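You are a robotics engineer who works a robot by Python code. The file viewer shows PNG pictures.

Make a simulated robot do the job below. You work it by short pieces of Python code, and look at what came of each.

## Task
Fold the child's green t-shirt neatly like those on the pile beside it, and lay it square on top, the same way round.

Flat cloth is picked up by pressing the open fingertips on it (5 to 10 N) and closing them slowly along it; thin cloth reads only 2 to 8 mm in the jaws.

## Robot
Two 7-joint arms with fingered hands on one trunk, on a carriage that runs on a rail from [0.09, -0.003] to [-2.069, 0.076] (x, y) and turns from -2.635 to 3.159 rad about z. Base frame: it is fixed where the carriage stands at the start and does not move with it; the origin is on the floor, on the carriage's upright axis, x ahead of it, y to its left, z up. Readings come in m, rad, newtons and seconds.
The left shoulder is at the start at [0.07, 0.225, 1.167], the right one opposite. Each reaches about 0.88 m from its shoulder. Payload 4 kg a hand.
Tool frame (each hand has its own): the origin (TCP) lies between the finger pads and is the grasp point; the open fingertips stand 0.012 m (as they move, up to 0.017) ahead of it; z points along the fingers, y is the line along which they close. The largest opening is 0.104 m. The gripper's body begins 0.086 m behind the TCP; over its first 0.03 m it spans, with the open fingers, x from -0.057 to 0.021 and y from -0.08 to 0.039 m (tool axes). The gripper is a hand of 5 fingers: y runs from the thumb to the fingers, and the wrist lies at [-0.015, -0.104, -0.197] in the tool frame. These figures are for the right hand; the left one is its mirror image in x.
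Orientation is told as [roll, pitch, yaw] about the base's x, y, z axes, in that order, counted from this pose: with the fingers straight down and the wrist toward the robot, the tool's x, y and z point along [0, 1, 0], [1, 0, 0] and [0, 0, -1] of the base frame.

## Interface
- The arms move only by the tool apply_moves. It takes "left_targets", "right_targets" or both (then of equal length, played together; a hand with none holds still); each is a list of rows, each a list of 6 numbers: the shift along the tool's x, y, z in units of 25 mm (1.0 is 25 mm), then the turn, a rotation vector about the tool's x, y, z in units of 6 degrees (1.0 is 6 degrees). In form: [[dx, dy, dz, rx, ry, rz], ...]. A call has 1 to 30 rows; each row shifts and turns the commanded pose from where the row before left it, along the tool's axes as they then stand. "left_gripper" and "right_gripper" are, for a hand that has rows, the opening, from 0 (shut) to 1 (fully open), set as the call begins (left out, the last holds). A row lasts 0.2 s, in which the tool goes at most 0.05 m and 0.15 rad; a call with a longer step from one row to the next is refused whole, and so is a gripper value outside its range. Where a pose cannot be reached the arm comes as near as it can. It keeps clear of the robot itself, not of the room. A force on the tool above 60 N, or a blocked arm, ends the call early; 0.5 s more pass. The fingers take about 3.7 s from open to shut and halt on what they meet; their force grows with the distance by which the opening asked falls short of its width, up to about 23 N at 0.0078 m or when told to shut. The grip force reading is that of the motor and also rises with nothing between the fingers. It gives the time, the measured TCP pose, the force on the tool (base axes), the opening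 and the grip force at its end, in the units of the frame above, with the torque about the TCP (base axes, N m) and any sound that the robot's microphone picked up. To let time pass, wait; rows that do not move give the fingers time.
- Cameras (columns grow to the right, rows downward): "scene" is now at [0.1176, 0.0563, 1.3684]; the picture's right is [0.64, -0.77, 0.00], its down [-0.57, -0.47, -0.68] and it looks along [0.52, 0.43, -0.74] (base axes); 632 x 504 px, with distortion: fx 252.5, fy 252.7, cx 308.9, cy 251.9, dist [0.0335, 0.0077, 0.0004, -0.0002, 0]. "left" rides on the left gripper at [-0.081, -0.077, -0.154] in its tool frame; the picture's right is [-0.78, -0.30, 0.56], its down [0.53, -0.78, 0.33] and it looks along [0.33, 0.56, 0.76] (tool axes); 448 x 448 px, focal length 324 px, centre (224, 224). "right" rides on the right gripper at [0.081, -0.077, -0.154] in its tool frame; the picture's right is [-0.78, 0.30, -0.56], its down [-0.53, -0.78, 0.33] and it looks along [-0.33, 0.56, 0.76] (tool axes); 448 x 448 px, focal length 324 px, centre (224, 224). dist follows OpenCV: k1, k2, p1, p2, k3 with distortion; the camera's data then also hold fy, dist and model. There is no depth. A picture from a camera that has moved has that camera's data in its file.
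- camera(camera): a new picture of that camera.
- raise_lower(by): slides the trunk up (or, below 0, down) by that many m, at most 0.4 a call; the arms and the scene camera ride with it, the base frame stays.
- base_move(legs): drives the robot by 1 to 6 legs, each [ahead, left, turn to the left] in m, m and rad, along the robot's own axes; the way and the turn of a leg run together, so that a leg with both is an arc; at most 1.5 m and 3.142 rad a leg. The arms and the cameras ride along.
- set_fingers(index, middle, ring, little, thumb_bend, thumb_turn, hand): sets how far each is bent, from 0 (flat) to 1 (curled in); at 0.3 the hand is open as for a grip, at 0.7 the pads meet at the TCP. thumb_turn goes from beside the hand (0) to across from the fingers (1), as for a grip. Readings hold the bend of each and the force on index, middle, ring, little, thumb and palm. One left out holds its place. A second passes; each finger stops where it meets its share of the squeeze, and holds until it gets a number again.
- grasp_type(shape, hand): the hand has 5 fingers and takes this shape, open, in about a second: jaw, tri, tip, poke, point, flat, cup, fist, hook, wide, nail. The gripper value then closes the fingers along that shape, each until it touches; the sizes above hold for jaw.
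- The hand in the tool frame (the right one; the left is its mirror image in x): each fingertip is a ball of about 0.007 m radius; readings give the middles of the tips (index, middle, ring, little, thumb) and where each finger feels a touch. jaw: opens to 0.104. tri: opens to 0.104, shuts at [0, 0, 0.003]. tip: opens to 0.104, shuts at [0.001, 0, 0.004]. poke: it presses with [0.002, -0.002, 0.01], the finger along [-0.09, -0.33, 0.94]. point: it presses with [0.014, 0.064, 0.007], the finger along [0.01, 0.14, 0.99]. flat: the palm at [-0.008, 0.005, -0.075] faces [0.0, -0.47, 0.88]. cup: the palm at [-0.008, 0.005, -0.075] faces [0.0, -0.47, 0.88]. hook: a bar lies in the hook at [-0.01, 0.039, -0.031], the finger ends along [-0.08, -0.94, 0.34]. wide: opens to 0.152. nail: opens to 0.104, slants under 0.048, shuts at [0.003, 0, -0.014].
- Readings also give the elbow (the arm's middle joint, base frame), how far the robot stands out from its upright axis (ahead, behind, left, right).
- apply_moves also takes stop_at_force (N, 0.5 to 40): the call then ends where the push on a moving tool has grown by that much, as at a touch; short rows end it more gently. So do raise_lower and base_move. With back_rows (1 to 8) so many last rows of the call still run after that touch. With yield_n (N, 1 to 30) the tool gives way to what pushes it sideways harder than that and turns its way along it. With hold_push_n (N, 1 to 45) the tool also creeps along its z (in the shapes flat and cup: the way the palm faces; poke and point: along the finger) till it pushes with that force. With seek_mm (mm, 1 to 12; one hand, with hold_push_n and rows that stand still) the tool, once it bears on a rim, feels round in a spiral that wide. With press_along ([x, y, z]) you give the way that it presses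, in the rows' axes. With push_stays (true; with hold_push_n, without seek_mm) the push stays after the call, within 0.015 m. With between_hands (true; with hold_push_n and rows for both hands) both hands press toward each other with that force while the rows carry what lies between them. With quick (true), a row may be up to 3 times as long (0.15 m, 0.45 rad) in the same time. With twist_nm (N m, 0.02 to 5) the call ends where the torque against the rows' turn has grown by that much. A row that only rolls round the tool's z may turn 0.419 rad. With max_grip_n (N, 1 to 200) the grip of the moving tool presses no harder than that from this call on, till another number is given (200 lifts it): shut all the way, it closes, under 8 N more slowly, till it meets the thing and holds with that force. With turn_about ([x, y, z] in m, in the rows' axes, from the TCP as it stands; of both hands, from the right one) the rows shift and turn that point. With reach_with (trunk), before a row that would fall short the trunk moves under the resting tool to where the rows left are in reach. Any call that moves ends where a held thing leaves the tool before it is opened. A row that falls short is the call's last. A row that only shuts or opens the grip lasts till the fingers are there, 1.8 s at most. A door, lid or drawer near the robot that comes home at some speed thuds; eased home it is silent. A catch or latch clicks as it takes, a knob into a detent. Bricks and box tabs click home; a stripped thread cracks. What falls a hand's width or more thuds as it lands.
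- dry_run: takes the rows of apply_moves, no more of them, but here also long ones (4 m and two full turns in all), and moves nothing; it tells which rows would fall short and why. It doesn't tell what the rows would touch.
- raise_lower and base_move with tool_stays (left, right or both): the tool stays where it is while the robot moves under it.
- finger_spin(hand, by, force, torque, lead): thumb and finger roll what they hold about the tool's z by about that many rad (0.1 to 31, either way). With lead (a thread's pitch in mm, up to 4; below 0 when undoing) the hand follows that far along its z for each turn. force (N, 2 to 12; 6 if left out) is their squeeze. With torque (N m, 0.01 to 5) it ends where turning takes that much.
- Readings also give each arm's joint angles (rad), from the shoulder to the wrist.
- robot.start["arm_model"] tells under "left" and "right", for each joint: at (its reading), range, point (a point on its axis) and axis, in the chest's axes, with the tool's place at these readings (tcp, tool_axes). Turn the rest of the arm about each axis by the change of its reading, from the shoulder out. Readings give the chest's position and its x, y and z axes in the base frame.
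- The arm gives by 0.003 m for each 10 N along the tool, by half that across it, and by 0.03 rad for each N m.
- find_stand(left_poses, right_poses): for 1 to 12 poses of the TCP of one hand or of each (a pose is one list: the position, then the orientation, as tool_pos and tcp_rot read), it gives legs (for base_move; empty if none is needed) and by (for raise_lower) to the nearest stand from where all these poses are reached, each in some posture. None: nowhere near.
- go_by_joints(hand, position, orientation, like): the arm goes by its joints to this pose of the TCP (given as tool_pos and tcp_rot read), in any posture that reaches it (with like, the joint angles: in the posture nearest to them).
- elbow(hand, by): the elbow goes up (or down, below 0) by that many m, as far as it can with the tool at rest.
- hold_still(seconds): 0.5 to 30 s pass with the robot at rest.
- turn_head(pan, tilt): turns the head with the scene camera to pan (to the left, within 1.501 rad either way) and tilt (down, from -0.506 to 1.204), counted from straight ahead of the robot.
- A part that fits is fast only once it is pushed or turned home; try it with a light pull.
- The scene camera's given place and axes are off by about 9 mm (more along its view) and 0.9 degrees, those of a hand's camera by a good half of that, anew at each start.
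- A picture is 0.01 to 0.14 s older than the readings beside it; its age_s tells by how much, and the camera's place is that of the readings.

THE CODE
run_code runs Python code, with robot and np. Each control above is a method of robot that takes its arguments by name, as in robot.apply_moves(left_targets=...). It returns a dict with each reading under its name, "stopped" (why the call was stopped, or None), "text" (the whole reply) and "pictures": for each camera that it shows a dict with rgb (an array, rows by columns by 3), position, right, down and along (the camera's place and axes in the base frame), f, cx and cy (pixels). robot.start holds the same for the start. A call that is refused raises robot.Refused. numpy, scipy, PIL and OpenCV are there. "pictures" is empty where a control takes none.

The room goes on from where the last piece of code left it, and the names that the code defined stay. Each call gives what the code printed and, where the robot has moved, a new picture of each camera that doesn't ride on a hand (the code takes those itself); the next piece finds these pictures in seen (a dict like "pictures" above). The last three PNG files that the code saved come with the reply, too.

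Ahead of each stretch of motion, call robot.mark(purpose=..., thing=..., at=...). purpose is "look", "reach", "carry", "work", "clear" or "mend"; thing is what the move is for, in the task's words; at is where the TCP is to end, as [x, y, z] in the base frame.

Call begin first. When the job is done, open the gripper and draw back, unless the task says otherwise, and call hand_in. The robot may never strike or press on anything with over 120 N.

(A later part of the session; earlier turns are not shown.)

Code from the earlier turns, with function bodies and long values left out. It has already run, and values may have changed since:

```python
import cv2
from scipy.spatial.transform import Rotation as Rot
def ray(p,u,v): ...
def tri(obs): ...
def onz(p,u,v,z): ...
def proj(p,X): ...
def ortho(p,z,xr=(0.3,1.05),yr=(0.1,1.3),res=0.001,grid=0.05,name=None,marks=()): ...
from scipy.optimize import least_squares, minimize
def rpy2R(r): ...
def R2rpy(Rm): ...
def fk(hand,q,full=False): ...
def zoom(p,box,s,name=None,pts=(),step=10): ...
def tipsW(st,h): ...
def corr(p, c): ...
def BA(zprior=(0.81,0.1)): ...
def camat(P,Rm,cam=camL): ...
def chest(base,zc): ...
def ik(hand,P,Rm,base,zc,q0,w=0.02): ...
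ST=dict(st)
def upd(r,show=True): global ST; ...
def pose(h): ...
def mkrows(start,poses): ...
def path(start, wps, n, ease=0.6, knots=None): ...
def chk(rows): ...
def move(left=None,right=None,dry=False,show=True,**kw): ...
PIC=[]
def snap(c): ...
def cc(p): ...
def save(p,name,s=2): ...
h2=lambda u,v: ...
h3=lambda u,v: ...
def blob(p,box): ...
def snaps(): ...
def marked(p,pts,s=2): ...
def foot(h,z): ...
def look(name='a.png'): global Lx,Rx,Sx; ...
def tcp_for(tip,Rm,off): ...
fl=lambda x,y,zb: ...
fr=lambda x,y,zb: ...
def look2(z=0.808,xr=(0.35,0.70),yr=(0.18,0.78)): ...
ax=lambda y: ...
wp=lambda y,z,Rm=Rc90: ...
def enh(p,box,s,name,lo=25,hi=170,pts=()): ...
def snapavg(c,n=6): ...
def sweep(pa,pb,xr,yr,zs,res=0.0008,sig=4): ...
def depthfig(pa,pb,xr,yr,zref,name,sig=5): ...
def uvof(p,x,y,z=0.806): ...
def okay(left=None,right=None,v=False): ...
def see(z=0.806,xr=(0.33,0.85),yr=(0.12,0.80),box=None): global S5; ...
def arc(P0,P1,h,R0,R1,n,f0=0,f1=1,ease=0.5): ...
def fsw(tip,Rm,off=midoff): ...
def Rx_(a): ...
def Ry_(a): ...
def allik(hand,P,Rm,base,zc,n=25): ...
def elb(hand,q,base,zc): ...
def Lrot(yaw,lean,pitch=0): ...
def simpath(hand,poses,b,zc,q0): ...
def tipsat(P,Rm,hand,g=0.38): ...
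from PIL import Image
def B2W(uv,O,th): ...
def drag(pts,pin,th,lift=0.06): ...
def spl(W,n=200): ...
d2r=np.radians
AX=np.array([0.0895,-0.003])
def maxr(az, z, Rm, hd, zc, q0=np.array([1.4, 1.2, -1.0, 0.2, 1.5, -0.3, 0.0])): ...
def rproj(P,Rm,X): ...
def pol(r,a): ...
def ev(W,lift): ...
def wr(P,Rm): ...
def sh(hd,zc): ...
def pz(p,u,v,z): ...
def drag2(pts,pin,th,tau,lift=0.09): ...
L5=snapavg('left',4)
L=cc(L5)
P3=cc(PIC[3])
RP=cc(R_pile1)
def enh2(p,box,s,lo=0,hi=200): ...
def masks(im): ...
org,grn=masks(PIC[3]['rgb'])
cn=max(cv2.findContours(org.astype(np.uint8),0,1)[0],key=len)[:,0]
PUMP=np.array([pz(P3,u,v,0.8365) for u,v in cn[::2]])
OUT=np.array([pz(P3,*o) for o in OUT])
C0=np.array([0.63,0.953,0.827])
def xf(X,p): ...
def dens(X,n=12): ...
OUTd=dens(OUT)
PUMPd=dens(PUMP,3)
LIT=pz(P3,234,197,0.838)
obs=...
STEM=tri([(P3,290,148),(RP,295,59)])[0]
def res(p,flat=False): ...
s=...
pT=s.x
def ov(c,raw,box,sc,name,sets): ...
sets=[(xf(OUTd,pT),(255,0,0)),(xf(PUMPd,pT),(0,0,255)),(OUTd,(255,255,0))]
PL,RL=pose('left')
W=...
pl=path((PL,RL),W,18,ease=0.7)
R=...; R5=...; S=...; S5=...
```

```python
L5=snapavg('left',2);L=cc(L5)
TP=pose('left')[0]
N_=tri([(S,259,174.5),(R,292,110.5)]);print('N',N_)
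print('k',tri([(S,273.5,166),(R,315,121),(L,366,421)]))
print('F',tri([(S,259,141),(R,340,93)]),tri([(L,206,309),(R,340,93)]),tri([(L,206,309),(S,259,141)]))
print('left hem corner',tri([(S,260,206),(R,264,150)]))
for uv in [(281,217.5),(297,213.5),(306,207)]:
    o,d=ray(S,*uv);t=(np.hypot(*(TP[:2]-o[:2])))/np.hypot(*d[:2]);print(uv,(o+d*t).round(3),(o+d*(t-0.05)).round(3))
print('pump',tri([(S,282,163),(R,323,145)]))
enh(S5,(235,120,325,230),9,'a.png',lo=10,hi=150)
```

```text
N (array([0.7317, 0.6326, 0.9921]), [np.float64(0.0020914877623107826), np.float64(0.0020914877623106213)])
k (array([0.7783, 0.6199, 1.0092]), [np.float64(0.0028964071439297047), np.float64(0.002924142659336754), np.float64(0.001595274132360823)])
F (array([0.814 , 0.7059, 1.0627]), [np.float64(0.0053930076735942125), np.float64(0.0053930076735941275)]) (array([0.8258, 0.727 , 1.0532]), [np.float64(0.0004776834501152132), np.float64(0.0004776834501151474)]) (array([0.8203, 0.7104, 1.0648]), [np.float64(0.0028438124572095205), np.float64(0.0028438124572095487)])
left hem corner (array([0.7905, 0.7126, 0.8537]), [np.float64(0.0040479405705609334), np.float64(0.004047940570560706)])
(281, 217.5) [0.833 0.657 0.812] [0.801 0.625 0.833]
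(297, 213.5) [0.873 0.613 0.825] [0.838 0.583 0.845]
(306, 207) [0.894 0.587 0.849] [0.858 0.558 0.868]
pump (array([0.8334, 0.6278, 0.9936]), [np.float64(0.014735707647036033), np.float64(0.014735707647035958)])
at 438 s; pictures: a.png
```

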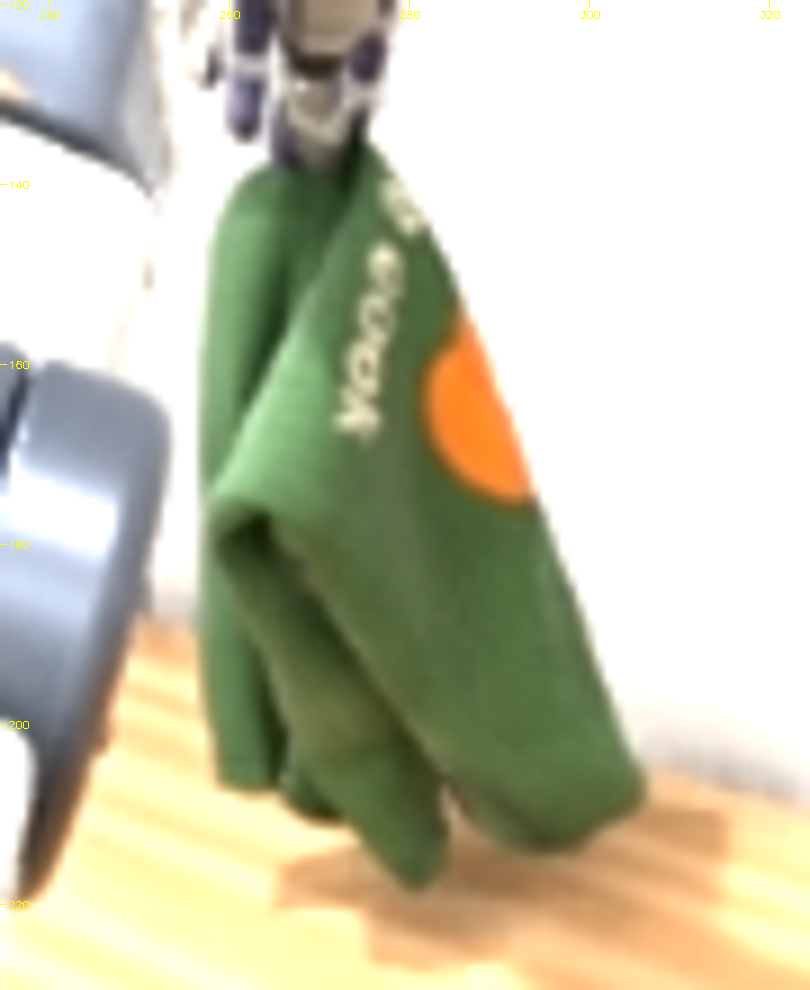

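```python
PL,RL=pose('left')
W=[(np.array([0.828,0.625,1.070]),Lrot(d2r(45),d2r(15),d2r(-26))),
   (np.array([0.79,0.615,1.045]),Lrot(d2r(52),d2r(15),d2r(-28))),
   (np.array([0.735,0.622,1.008]),Lrot(d2r(54),d2r(15),d2r(-30))),
   (np.array([0.675,0.633,0.955]),Lrot(d2r(54),d2r(15),d2r(-30)))]
pl=path((PL,RL),W,20,ease=0.6)
print(chk(mkrows((PL,RL),pl)),np.round([np.linalg.norm(wr(*p)-sh(-0.146,0.982)) for p in pl],3))
if okay(left=pl):
    robot.mark(purpose='mend',thing="green t-shirt (set it aside)",at=[float(x) for x in pl[-1][0]])
    r=move(left=pl)
    look();print(ST['left_elbow'])
    S5=snapavg('scene',3);R5=snapavg('right',2);S,R=cc(S5),cc(R5)
    enh(S5,(185,120,345,255),7,'b.png',lo=10,hi=190)
    enh(R5,(160,60,340,240),6,'c.png',lo=10,hi=200)
```

```text
(np.float64(0.0224), np.float64(0.051)) [0.655 0.652 0.647 0.643 0.638 0.634 0.63  0.62  0.599 0.582 0.565 0.55  0.535 0.522 0.51  0.5   0.492 0.485 0.479 0.475]
t 442.7 stopped: None base [0.0902, 0.0004, -0.146] chest [0.0896, -0.0032, 0.982]
  left [0.6752, 0.6329, 0.9545] [0.3, -0.506, 0.796] F [-0.1, -0.2, -0.3] w 0.0 g 23.0 ff [0.1, 0.1, 0.0, 0.1, 0.1, 0.1] q [1.079, 1.504, -0.778, 1.663, 0.431, -1.484, 0.922]
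  right [0.5517, 0.1351, 1.0494] [0.003, -0.251, 1.44] F [-1.1, 0.7, 0.3] w 0.0319 g 0.1 ff [0.0, 0.0, 0.0, 0.0, 0.1, 0.0] q [1.604, -0.072, -0.85, 1.408, 1.578, -1.393, -0.098]
  >> left joints allow a turn about the tool's z of: [2.443, -0.873]
[0.279, 0.538, 0.977]
at 443 s; pictures: scene, a.png, b.png, c.png
```

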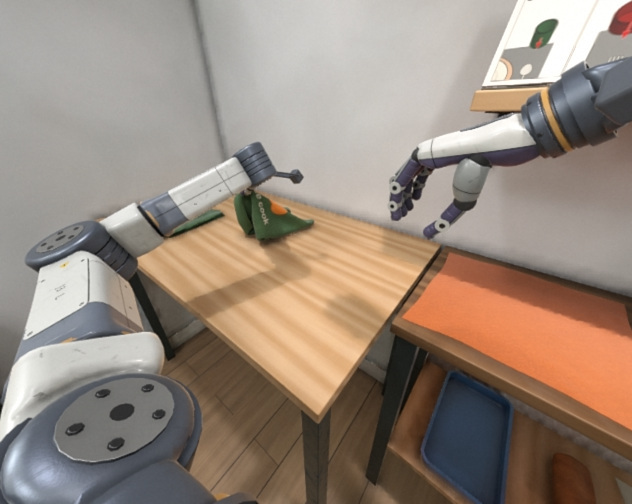

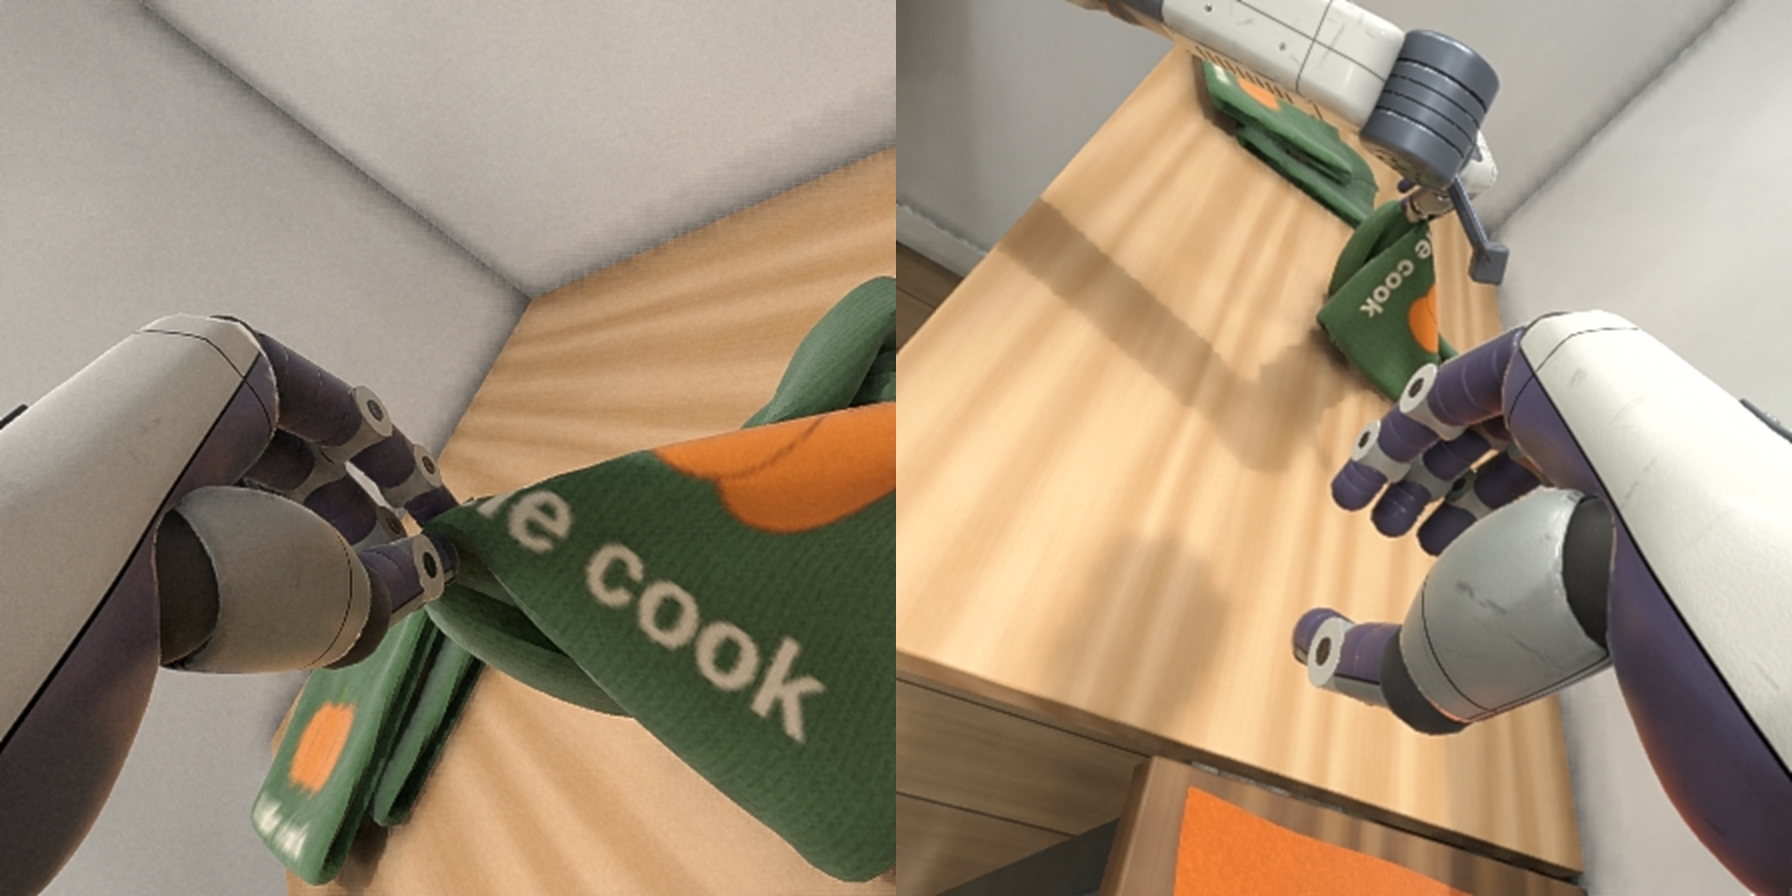

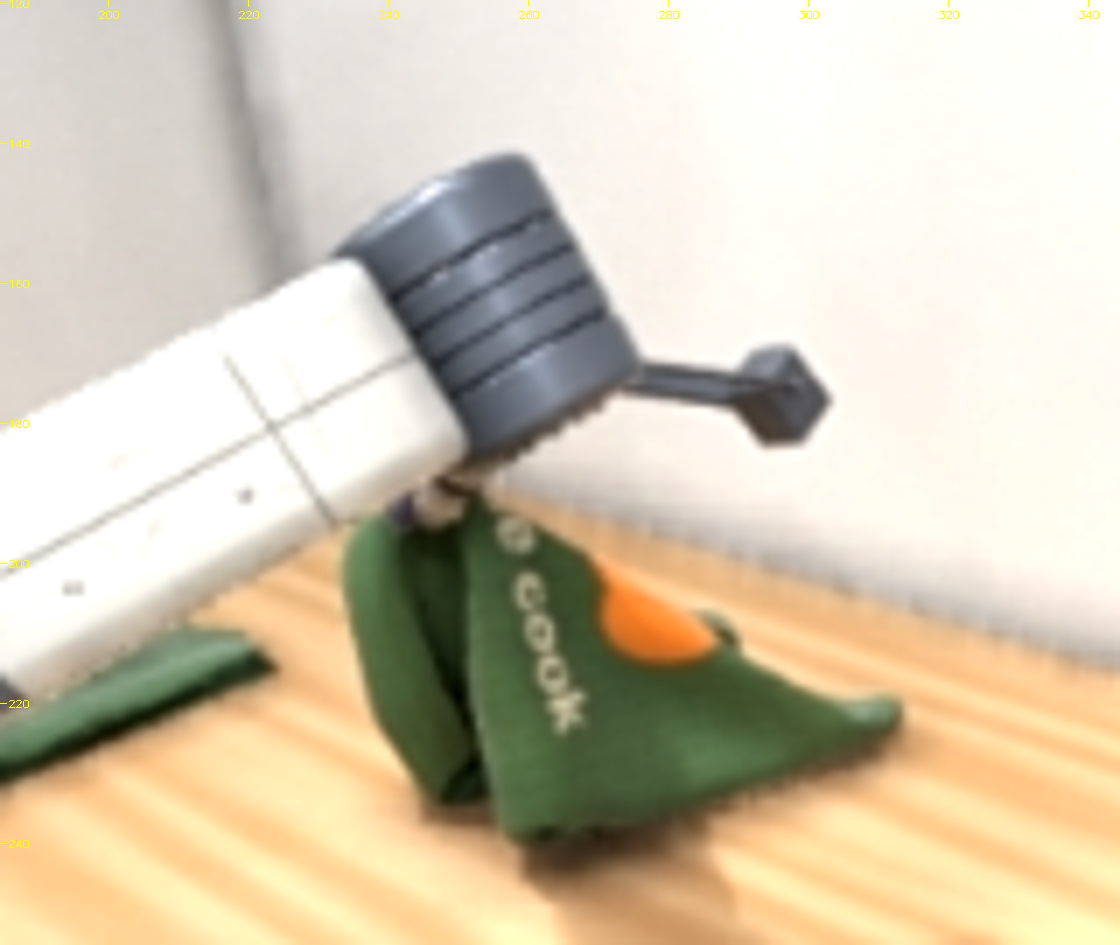

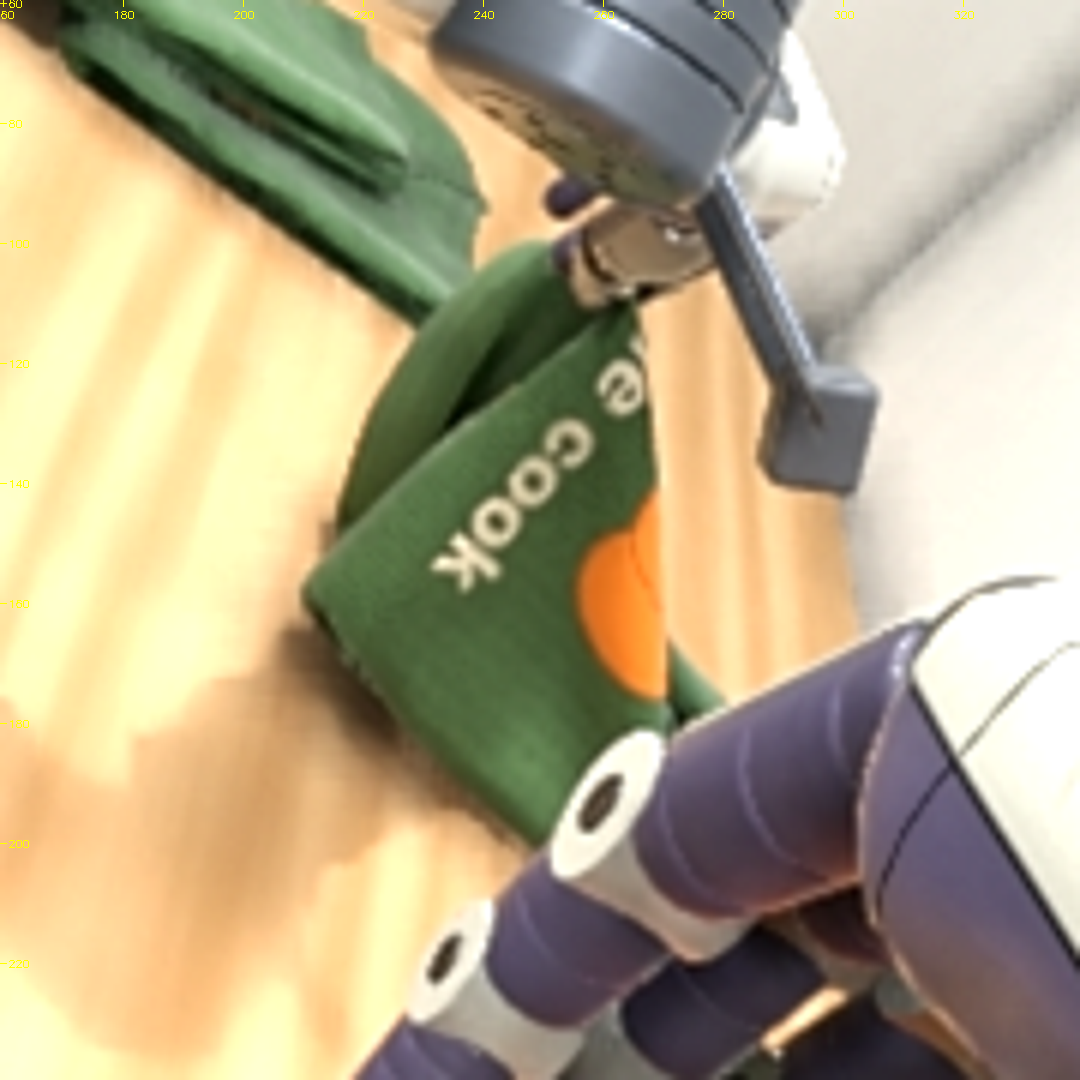

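```python
L5=snapavg('left',2);L=cc(L5)
print('N',tri([(S,257,238),(R,210,158),(L,425,440)]),tri([(S,257,238),(R,210,158)]))
print('k',tri([(S,267,223),(R,237,157),(L,401,370)]))
print('k2',tri([(S,262,222.5),(R,231.5,154),(L,370,343)]))
print('F',tri([(S,235,196),(R,243,101)]),tri([(S,235,196),(L,215,305)]))
print('low left',pz(S,247,234,0.805),pz(S,252,234,0.805))
print('collar tip',pz(S,313,222,0.81),'left shoulder',tri([(S,286,207),(L,440,138)]))
print('right edge',pz(S,280,235.5,0.803),pz(R,251,201,0.803),pz(R,228,182,0.803))
enh(L5,(180,120,448,448),3,'a.png',lo=0,hi=130)
```

```text
N (array([0.6582, 0.5902, 0.824 ]), [np.float64(0.0035886417509218946), np.float64(0.0015746651726940195), np.float64(0.002601421911220605)]) (array([0.6587, 0.5931, 0.8233]), [np.float64(0.002408543226396307), np.float64(0.0024085432263963725)])
k (array([0.6881, 0.5746, 0.871 ]), [np.float64(0.001182343844841441), np.float64(0.004536291382655273), np.float64(0.004887751155631391)])
k2 (array([0.6928, 0.6065, 0.8574]), [np.float64(0.004056725351981111), np.float64(0.007014413625359944), np.float64(0.0060159243250512565)])
F (array([0.6511, 0.6537, 0.9421]), [np.float64(0.005382686164620342), np.float64(0.005382686164620178)]) (array([0.6632, 0.6707, 0.9374]), [np.float64(0.0031031101209186497), np.float64(0.0031031101209186133)])
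low left [0.6824 0.6707 0.805 ] [0.6921 0.6572 0.805 ]
collar tip [0.8739 0.5409 0.81  ] left shoulder (array([0.8624, 0.6504, 0.8441]), [np.float64(0.0034602719476296995), np.float64(0.003460271947629864)])
right edge [0.741  0.5775 0.803 ] [0.7875 0.5642 0.803 ] [0.7213 0.5792 0.803 ]
at 443 s; pictures: a.png
```

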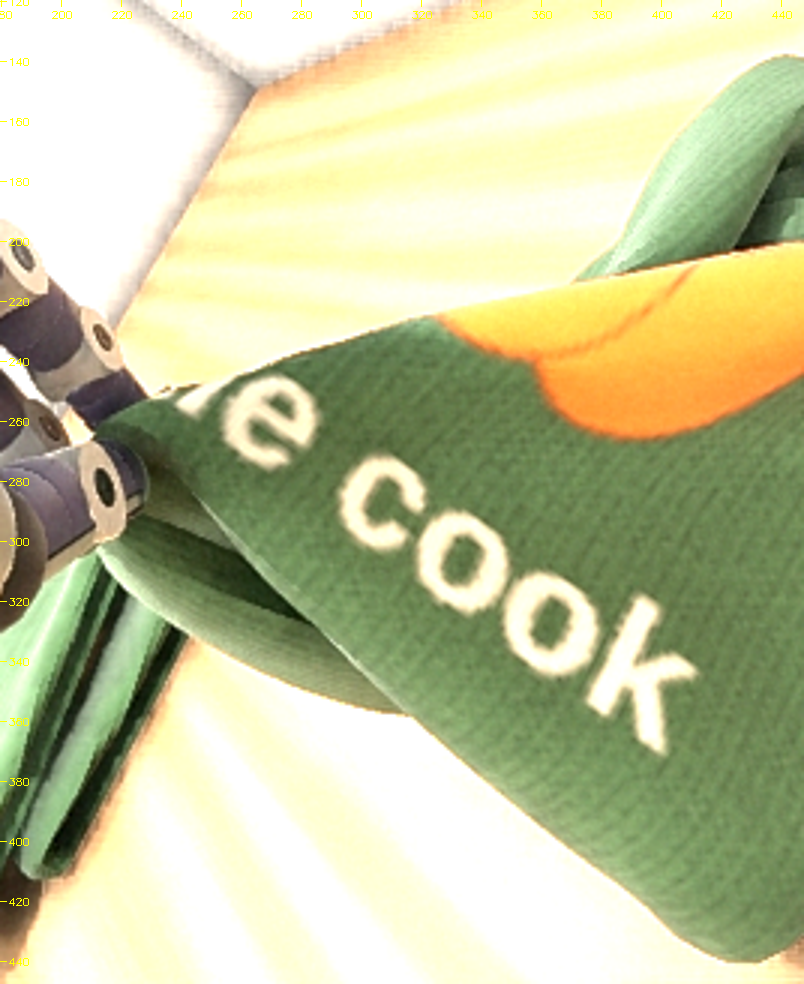

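```python
PL,RL=pose('left')
W=[(np.array([0.625,0.648,0.942]),Lrot(d2r(48),d2r(10),d2r(-38))),
   (np.array([0.555,0.670,0.905]),Lrot(d2r(40),d2r(8),d2r(-42)))]
pl=path((PL,RL),W,14,ease=0.5)
print(chk(mkrows((PL,RL),pl)),np.round([np.linalg.norm(wr(*p)-sh(-0.146,0.982)) for p in pl],3))
if okay(left=pl):
    robot.mark(purpose='mend',thing="green t-shirt (draw it flat again)",at=[float(x) for x in pl[-1][0]])
    r=move(left=pl)
    look();print(ST['left_elbow'])
    S5=snapavg('scene',3);R5=snapavg('right',2);S,R=cc(S5),cc(R5)
    enh(S5,(165,150,325,285),7,'b.png',lo=10,hi=190)
    enh(R5,(120,40,300,220),6,'c.png',lo=10,hi=200)
```

```text
(np.float64(0.0128), np.float64(0.04)) [0.469 0.462 0.453 0.443 0.433 0.423 0.414 0.407 0.401 0.395 0.391 0.389 0.387 0.386]
t 446.2 stopped: None base [0.0902, 0.0004, -0.146] chest [0.0896, -0.0032, 0.982]
  left [0.5559, 0.67, 0.9042] [0.19, -0.721, 0.569] F [0.0, -0.3, -0.4] w 0.0 g 22.4 ff [0.0, 0.1, 0.0, 0.0, 0.0, 0.0] q [1.126, 2.159, -1.361, 2.018, 0.155, -0.717, 1.59]
  right [0.5517, 0.1351, 1.0494] [0.003, -0.251, 1.44] F [-1.2, 0.7, 0.4] w 0.0319 g 0.1 ff [0.0, 0.0, 0.0, 0.0, 0.0, 0.0] q [1.604, -0.072, -0.85, 1.408, 1.578, -1.393, -0.098]
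  >> left joints allow a turn about the tool's z of: [5.585, -2.094]
[0.082, 0.522, 1.06]
at 450 s; pictures: scene, a.png, b.png, c.png
```

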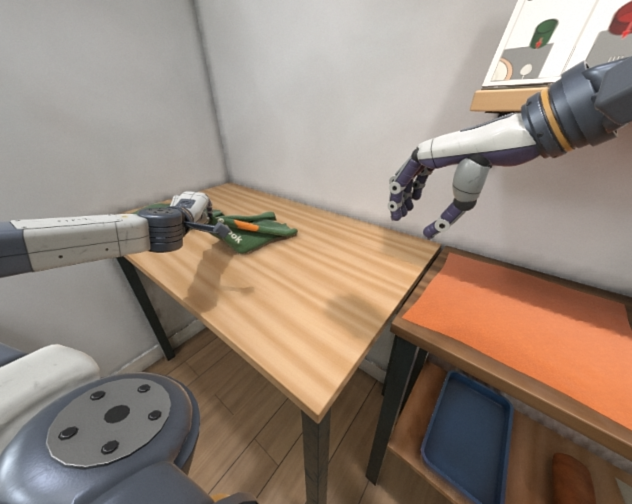

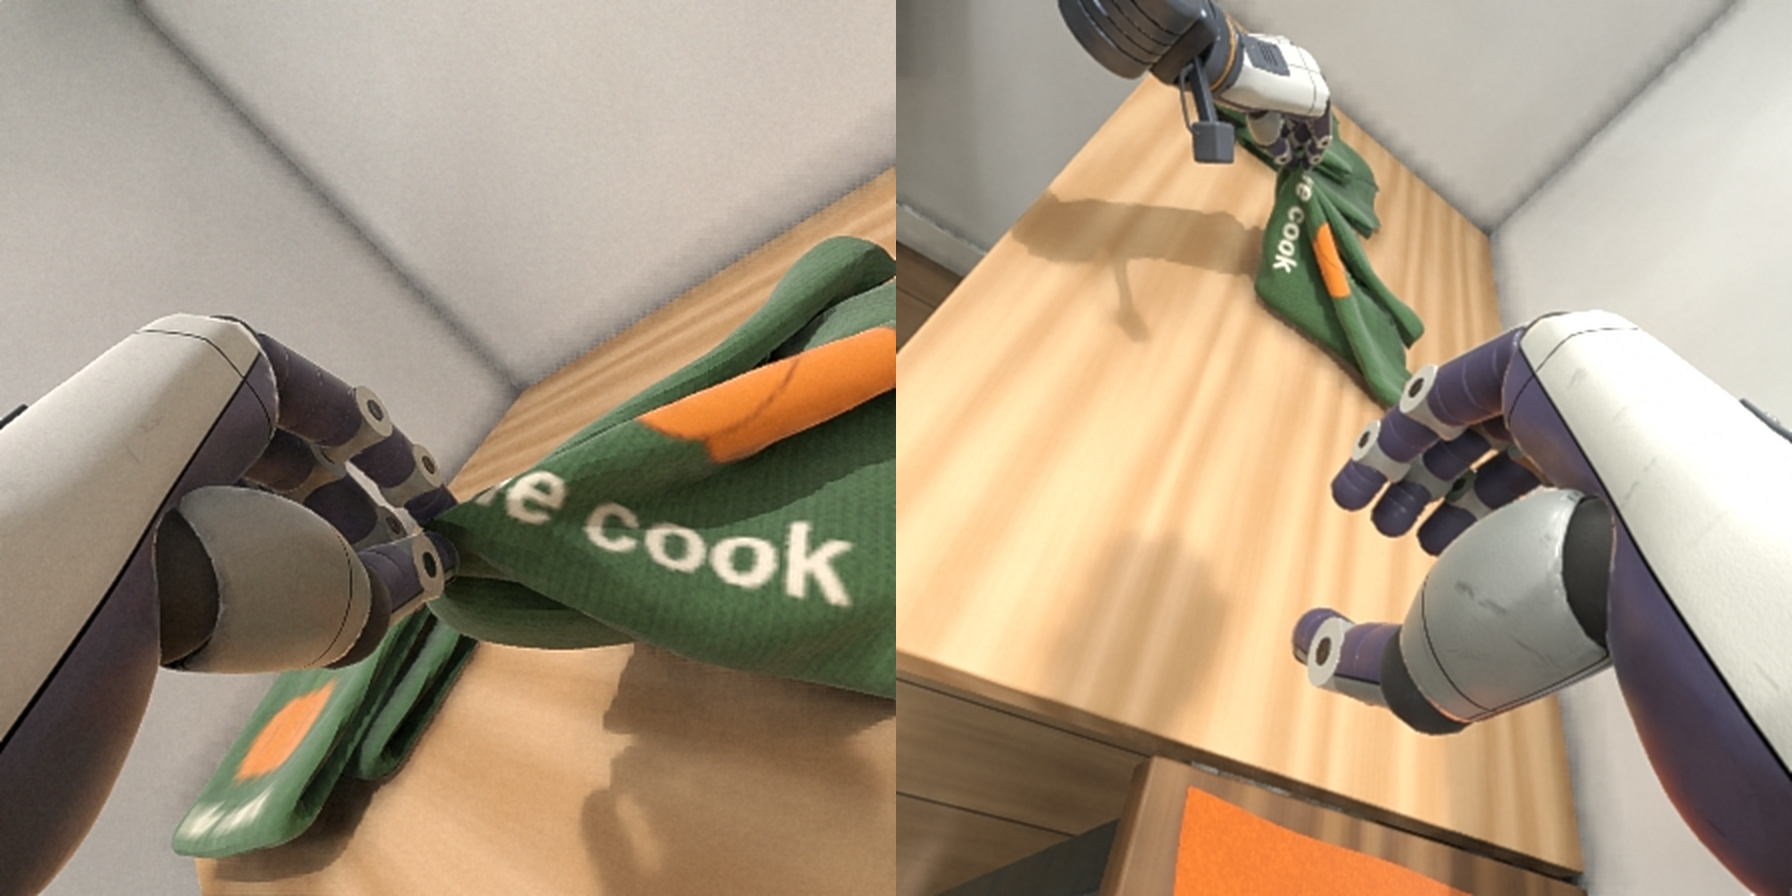

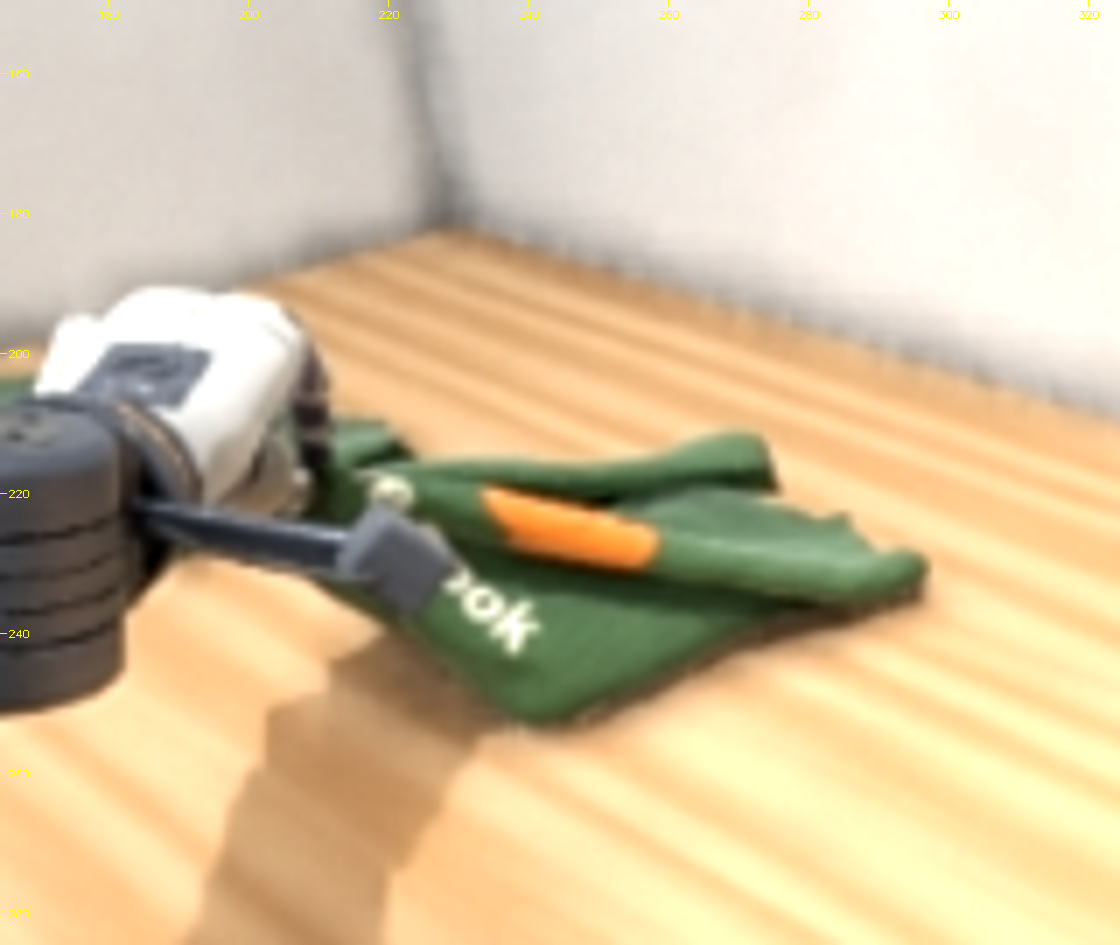

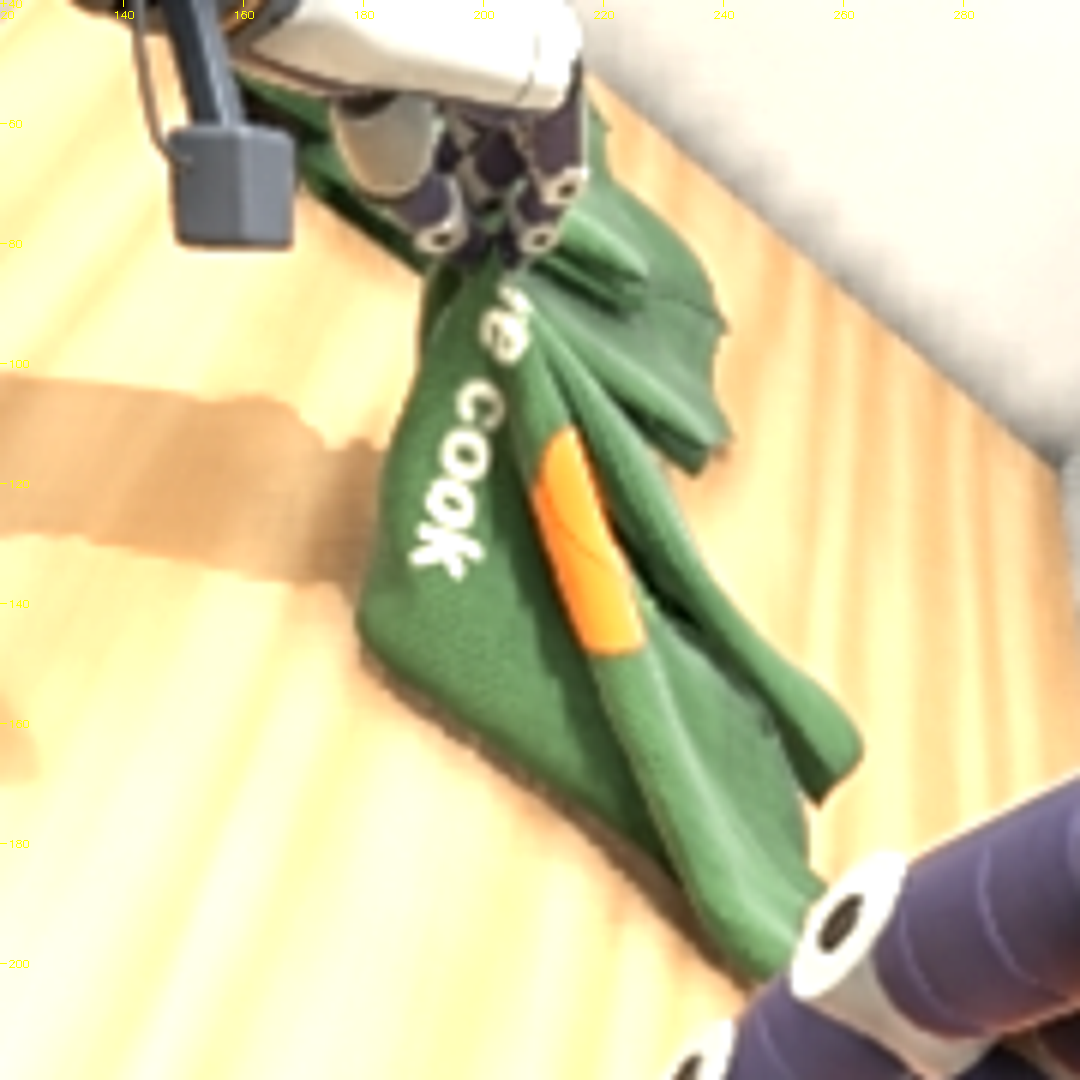

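```python
robot.mark(purpose='mend',thing="green t-shirt (bring both hands in reach)",at=[0.556,0.67,0.904])
r=upd(robot.base_move(legs=[[0,0,0.72]],tool_stays='both'));print(ST['left_elbow'],ST['right_elbow'])
```

```text
t 456.5 stopped: None base [0.0899, -0.0027, 0.587] chest [0.0896, -0.0033, 0.9825]
  left [0.5488, 0.6749, 0.9052] [0.189, -0.73, 0.583] F [0.6, -0.3, -0.2] w 0.0 g 23.0 ff [0.0, 0.0, 0.0, 0.0, 0.0, 0.0] q [1.25, 0.873, -1.114, 1.627, 0.216, -0.923, 1.002]
  right [0.5501, 0.1393, 1.0492] [0.005, -0.253, 1.452] F [-1.3, -0.2, 0.5] w 0.0319 g 0.1 ff [0.0, 0.0, 0.0, 0.1, 0.1, 0.0] q [1.449, 0.785, -0.569, 2.014, 1.595, -1.583, 0.326]
[0.073, 0.554, 0.918] [0.608, -0.21, 0.969]
at 457 s; pictures: scene
```

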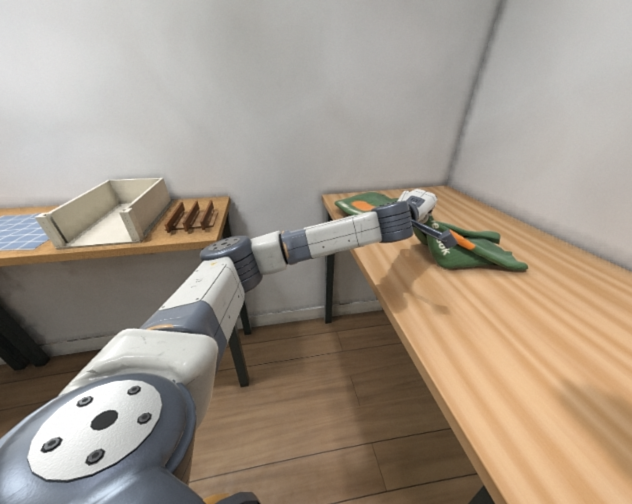

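```python
r=upd(robot.raise_lower(by=0.08,tool_stays='both'))
robot.mark(purpose='look',thing="green t-shirt",at=[0.549,0.675,0.905])
r=upd(robot.turn_head(pan=0.2,tilt=0.7),show=False)
look()
S5=snapavg('scene',4);R5=snapavg('right',3);S,R=cc(S5),cc(R5)
u,v=proj(S,np.array([[0.65,0.63,0.83]]))[0].astype(int)
enh(S5,(u-90,v-70,u+80,v+65),7,'b.png',lo=10,hi=190)
enh(R5,(140,50,290,220),6,'c.png',lo=10,hi=200)
```

```text
t 460.3 stopped: None base [0.0899, -0.0027, 0.587] chest [0.0896, -0.0033, 1.0606]
  left [0.5488, 0.675, 0.9048] [0.187, -0.729, 0.585] F [0.3, -0.3, -0.5] w 0.0 g 22.9 ff [0.1, 0.0, 0.1, 0.1, 0.0, 0.0] q [1.098, 0.859, -1.122, 1.599, 0.024, -0.85, 1.148]
  right [0.5499, 0.1394, 1.049] [0.005, -0.251, 1.452] F [-1.4, -0.2, 0.4] w 0.0319 g 0.0 ff [0.0, 0.0, 0.0, 0.1, 0.0, 0.0] q [1.218, 0.878, -0.565, 2.164, 1.51, -1.44, 0.297]
at 462 s; pictures: scene, a.png, b.png, c.png
```

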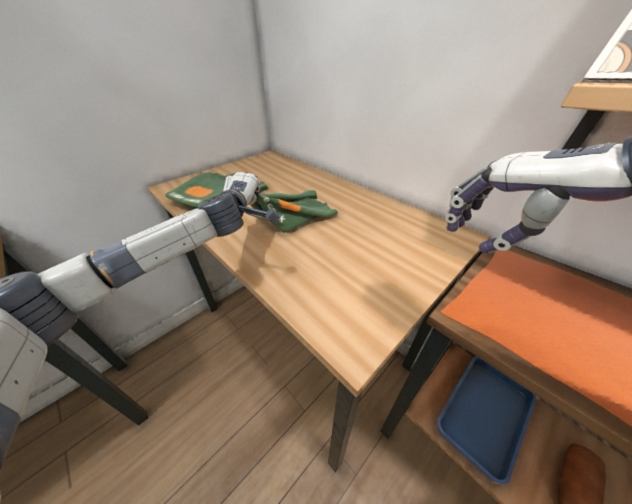

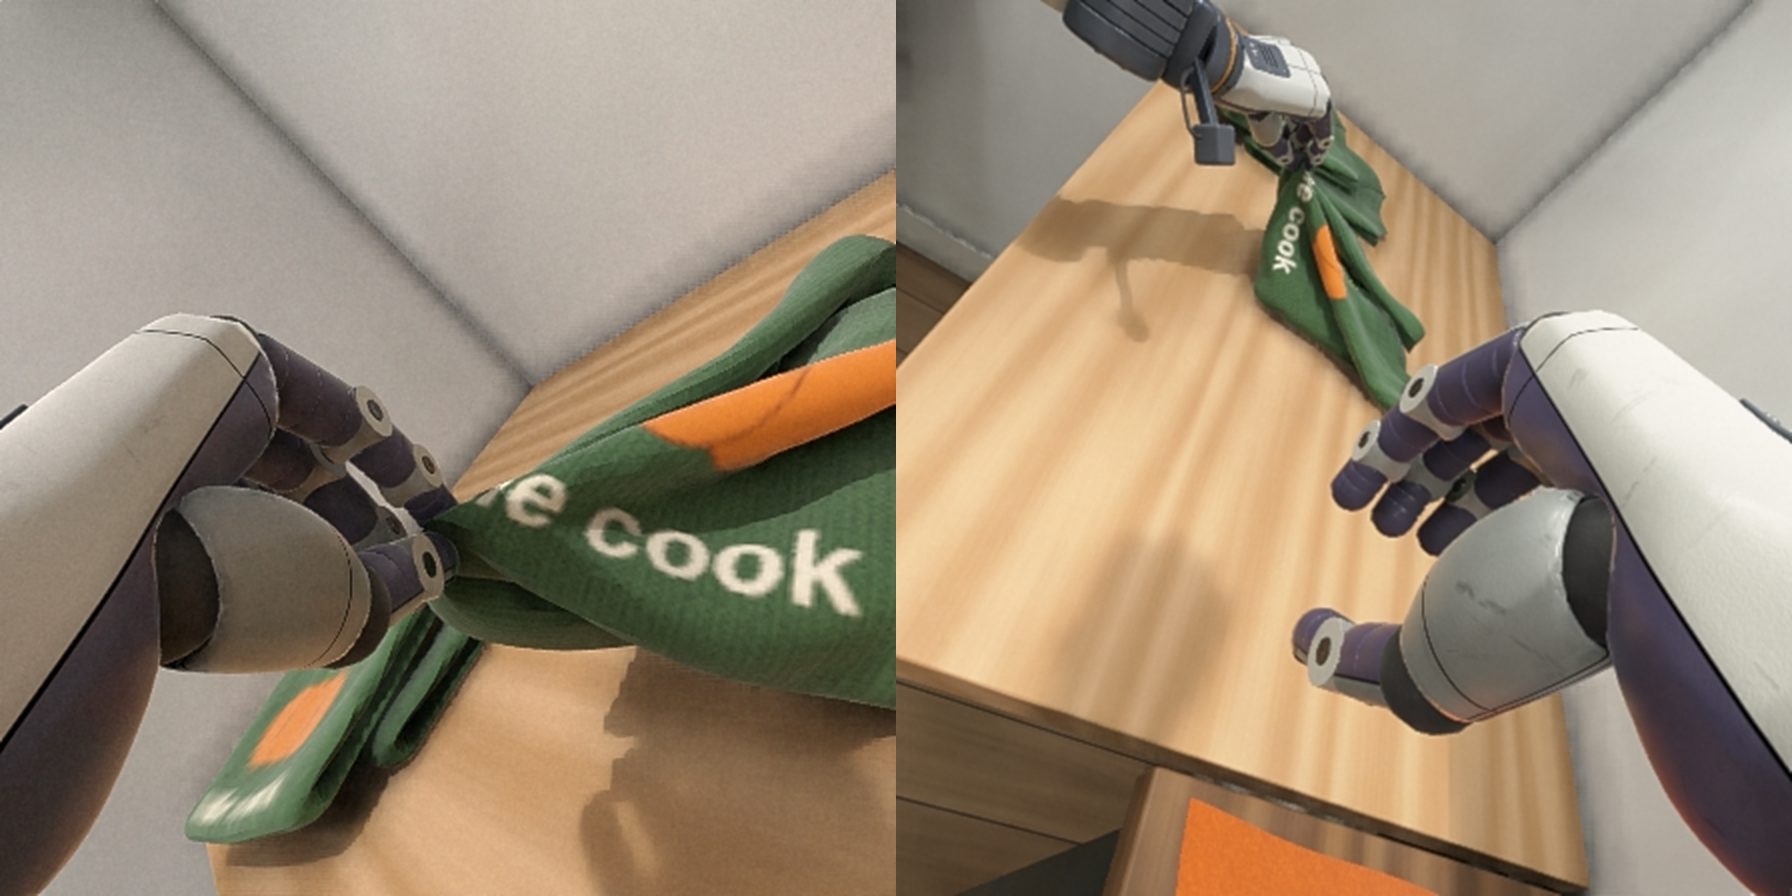

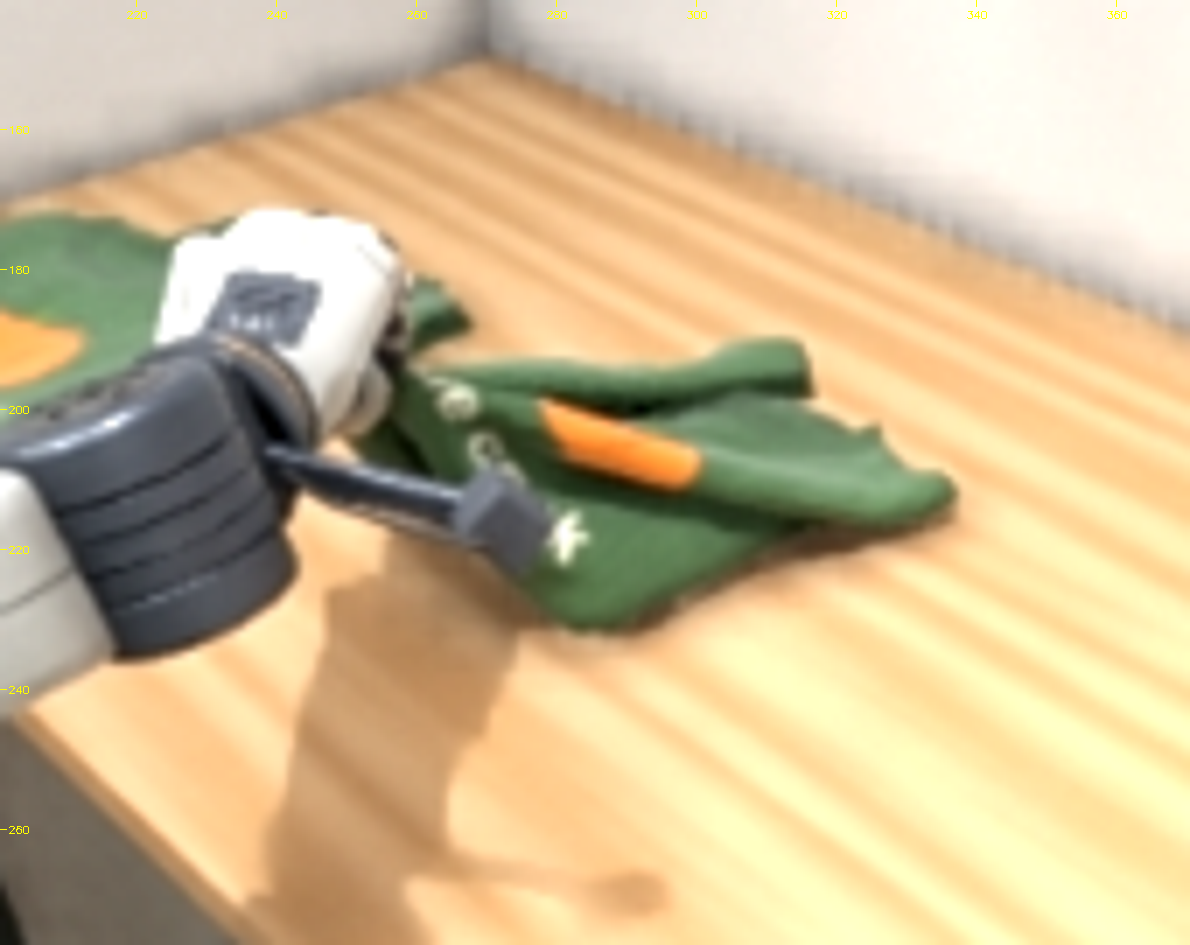

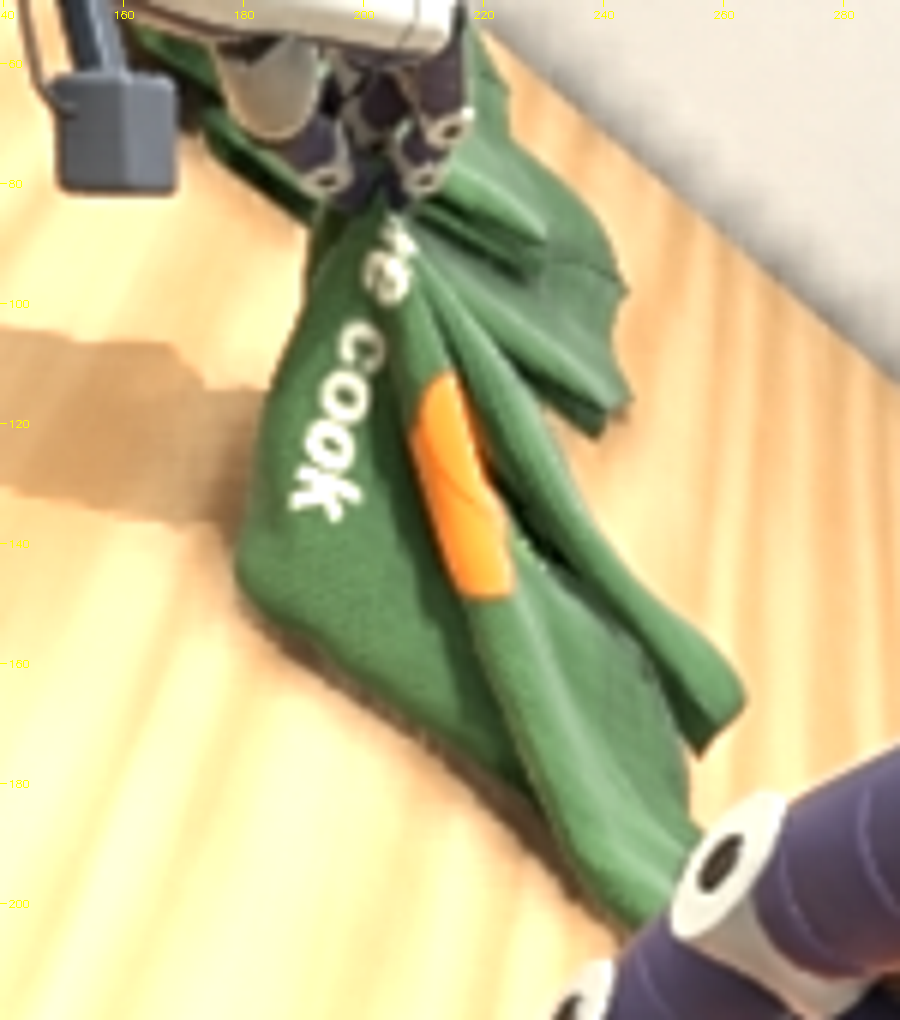

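```python
L5=snapavg('left',2);L=cc(L5)
print('N',tri([(S,283,231.3),(R,179,145)]),pz(S,283,231.3,0.806),pz(R,179,145,0.808))
print('right edge',pz(R,200,165,0.804),pz(R,225,181,0.804),pz(R,245,205,0.804),pz(S,300,225,0.804))
print('k',tri([(S,281,222),(R,196,136),(L,429,306)]))
print('fold',tri([(R,182.5,122),(L,360,338)]),tri([(R,190,98),(L,290,312)]))
print('collar r',pz(S,337,212,0.812),'l shoulder',tri([(S,314,191),(R,263.5,166)]))
HDn=0.587;ZCn=1.06
def shR(hd,zc): return np.r_[AX+np.array([0.07*np.cos(hd)+0.225*np.sin(hd),0.07*np.sin(hd)-0.225*np.cos(hd)]),zc]
def wrR(P,Rm): return np.array(P)+Rm@np.array([-0.015,-0.104,-0.197])
for yaw,lean,pit in [(0,20,-10),(10,20,-10),(20,15,-10),(30,10,-10),(30,15,-15),(20,25,-15)]:
    Rm=Lrot(d2r(yaw),d2r(lean),d2r(pit));P=np.array([0.60,0.575,0.815])
    print(yaw,lean,pit,np.linalg.norm(wrR(P,Rm)-shR(HDn,ZCn)).round(3))
```

```text
N (array([0.5822, 0.5951, 0.8088]), [np.float64(0.00027221184280302064), np.float64(0.0002722118428029259)]) [0.5849 0.5985 0.806 ] [0.5823 0.5958 0.808 ]
right edge [0.6387 0.5817 0.804 ] [0.7044 0.5815 0.804 ] [0.7615 0.5455 0.804 ] [0.6461 0.5871 0.804 ]
k (array([0.6004, 0.6204, 0.8263]), [np.float64(0.0038110614938788867), np.float64(0.0070001949347253106), np.float64(0.003709331586403214)])
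fold (array([0.5701, 0.6427, 0.831 ]), [np.float64(0.001804202697003024), np.float64(0.0018042026970029662)]) (array([0.5528, 0.6423, 0.8798]), [np.float64(0.002714219815072648), np.float64(0.002714219815072457)])
collar r [0.7756 0.5433 0.812 ] l shoulder (array([0.7768, 0.6504, 0.8501]), [np.float64(0.0002111575094098059), np.float64(0.00021115750940990143)])
0 20 -10 0.685
10 20 -10 0.668
20 15 -10 0.666
30 10 -10 0.665
30 15 -15 0.649
20 25 -15 0.643
at 462 s; pictures: none, as the robot has not moved
```

```python
PL,RL=pose('left');PR,RR=pose('right')
pl=path((PL,RL),[(np.array([0.552,0.705,0.876]),Lrot(d2r(18),d2r(14),d2r(-34))),(np.array([0.556,0.722,0.836]),Lrot(d2r(2),d2r(14),d2r(-25)))],16)
pr=path((PR,RR),[(np.array([0.60,0.47,0.93]),Lrot(d2r(38),d2r(5),d2r(-14)))],16)
print(chk(mkrows((PL,RL),pl)),chk(mkrows((PR,RR),pr)),np.linalg.norm(wr(*pl[-1])-sh(HDn,ZCn)))
o=simpath('right',pr,(AX[0],AX[1],HDn),ZCn,ST['right_joint angles'])
for x in o[::5]: print(x[0].round(2),round(x[1],4),x[3].round(2))
if okay(left=pl,right=pr):
    robot.mark(purpose='mend',thing="green t-shirt (lay its fold edge straight)",at=[0.556,0.722,0.836])
    r=move(left=pl,right=pr,right_gripper=0.34)
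    look();print(ST['left_elbow'],ST['right_elbow'])
```

```text
(np.float64(0.0075), np.float64(0.058)) (np.float64(0.0296), np.float64(0.066)) 0.600152812651926
[ 1.22  0.86 -0.59  2.16  1.46 -1.44  0.33] 0.0 [ 0.6  -0.24  1.  ]
[ 1.26  0.6  -0.82  2.05  1.04 -1.46  0.62] 0.0 [ 0.6  -0.15  0.99]
[ 1.3   0.24 -1.03  1.67  0.62 -1.46  0.9 ] 0.0 [ 0.58 -0.02  0.98]
[ 1.34 -0.02 -1.11  1.26  0.45 -1.4   1.05] 0.0 [0.53 0.05 0.99]
t 465.6 stopped: None base [0.0899, -0.0026, 0.587] chest [0.0896, -0.0033, 1.0619]
  left [0.5558, 0.7216, 0.836] [0.272, -0.426, -0.082] F [0.2, -0.1, 0.0] w 0.0 g 22.9 ff [0.1, 0.0, 0.1, 0.1, 0.0, 0.0] q [1.829, 0.651, -2.56, 0.995, 0.761, 0.339, 1.056]
  right [0.6, 0.4696, 0.9295] [0.089, -0.243, 0.642] F [-1.3, -0.2, 0.4] w 0.0351 g 0.0 ff [0.0, 0.0, 0.1, 0.0, 0.0, 0.0] q [1.335, -0.026, -1.112, 1.258, 0.449, -1.396, 1.049]
  >> left joints allow a turn about the tool's z of: [0.698, -2.618]
  >> right joints allow a turn about the tool's z of: [0.873, -1.745]
[0.142, 0.538, 1.117] [0.534, 0.053, 0.991]
at 467 s; pictures: scene, a.png
```

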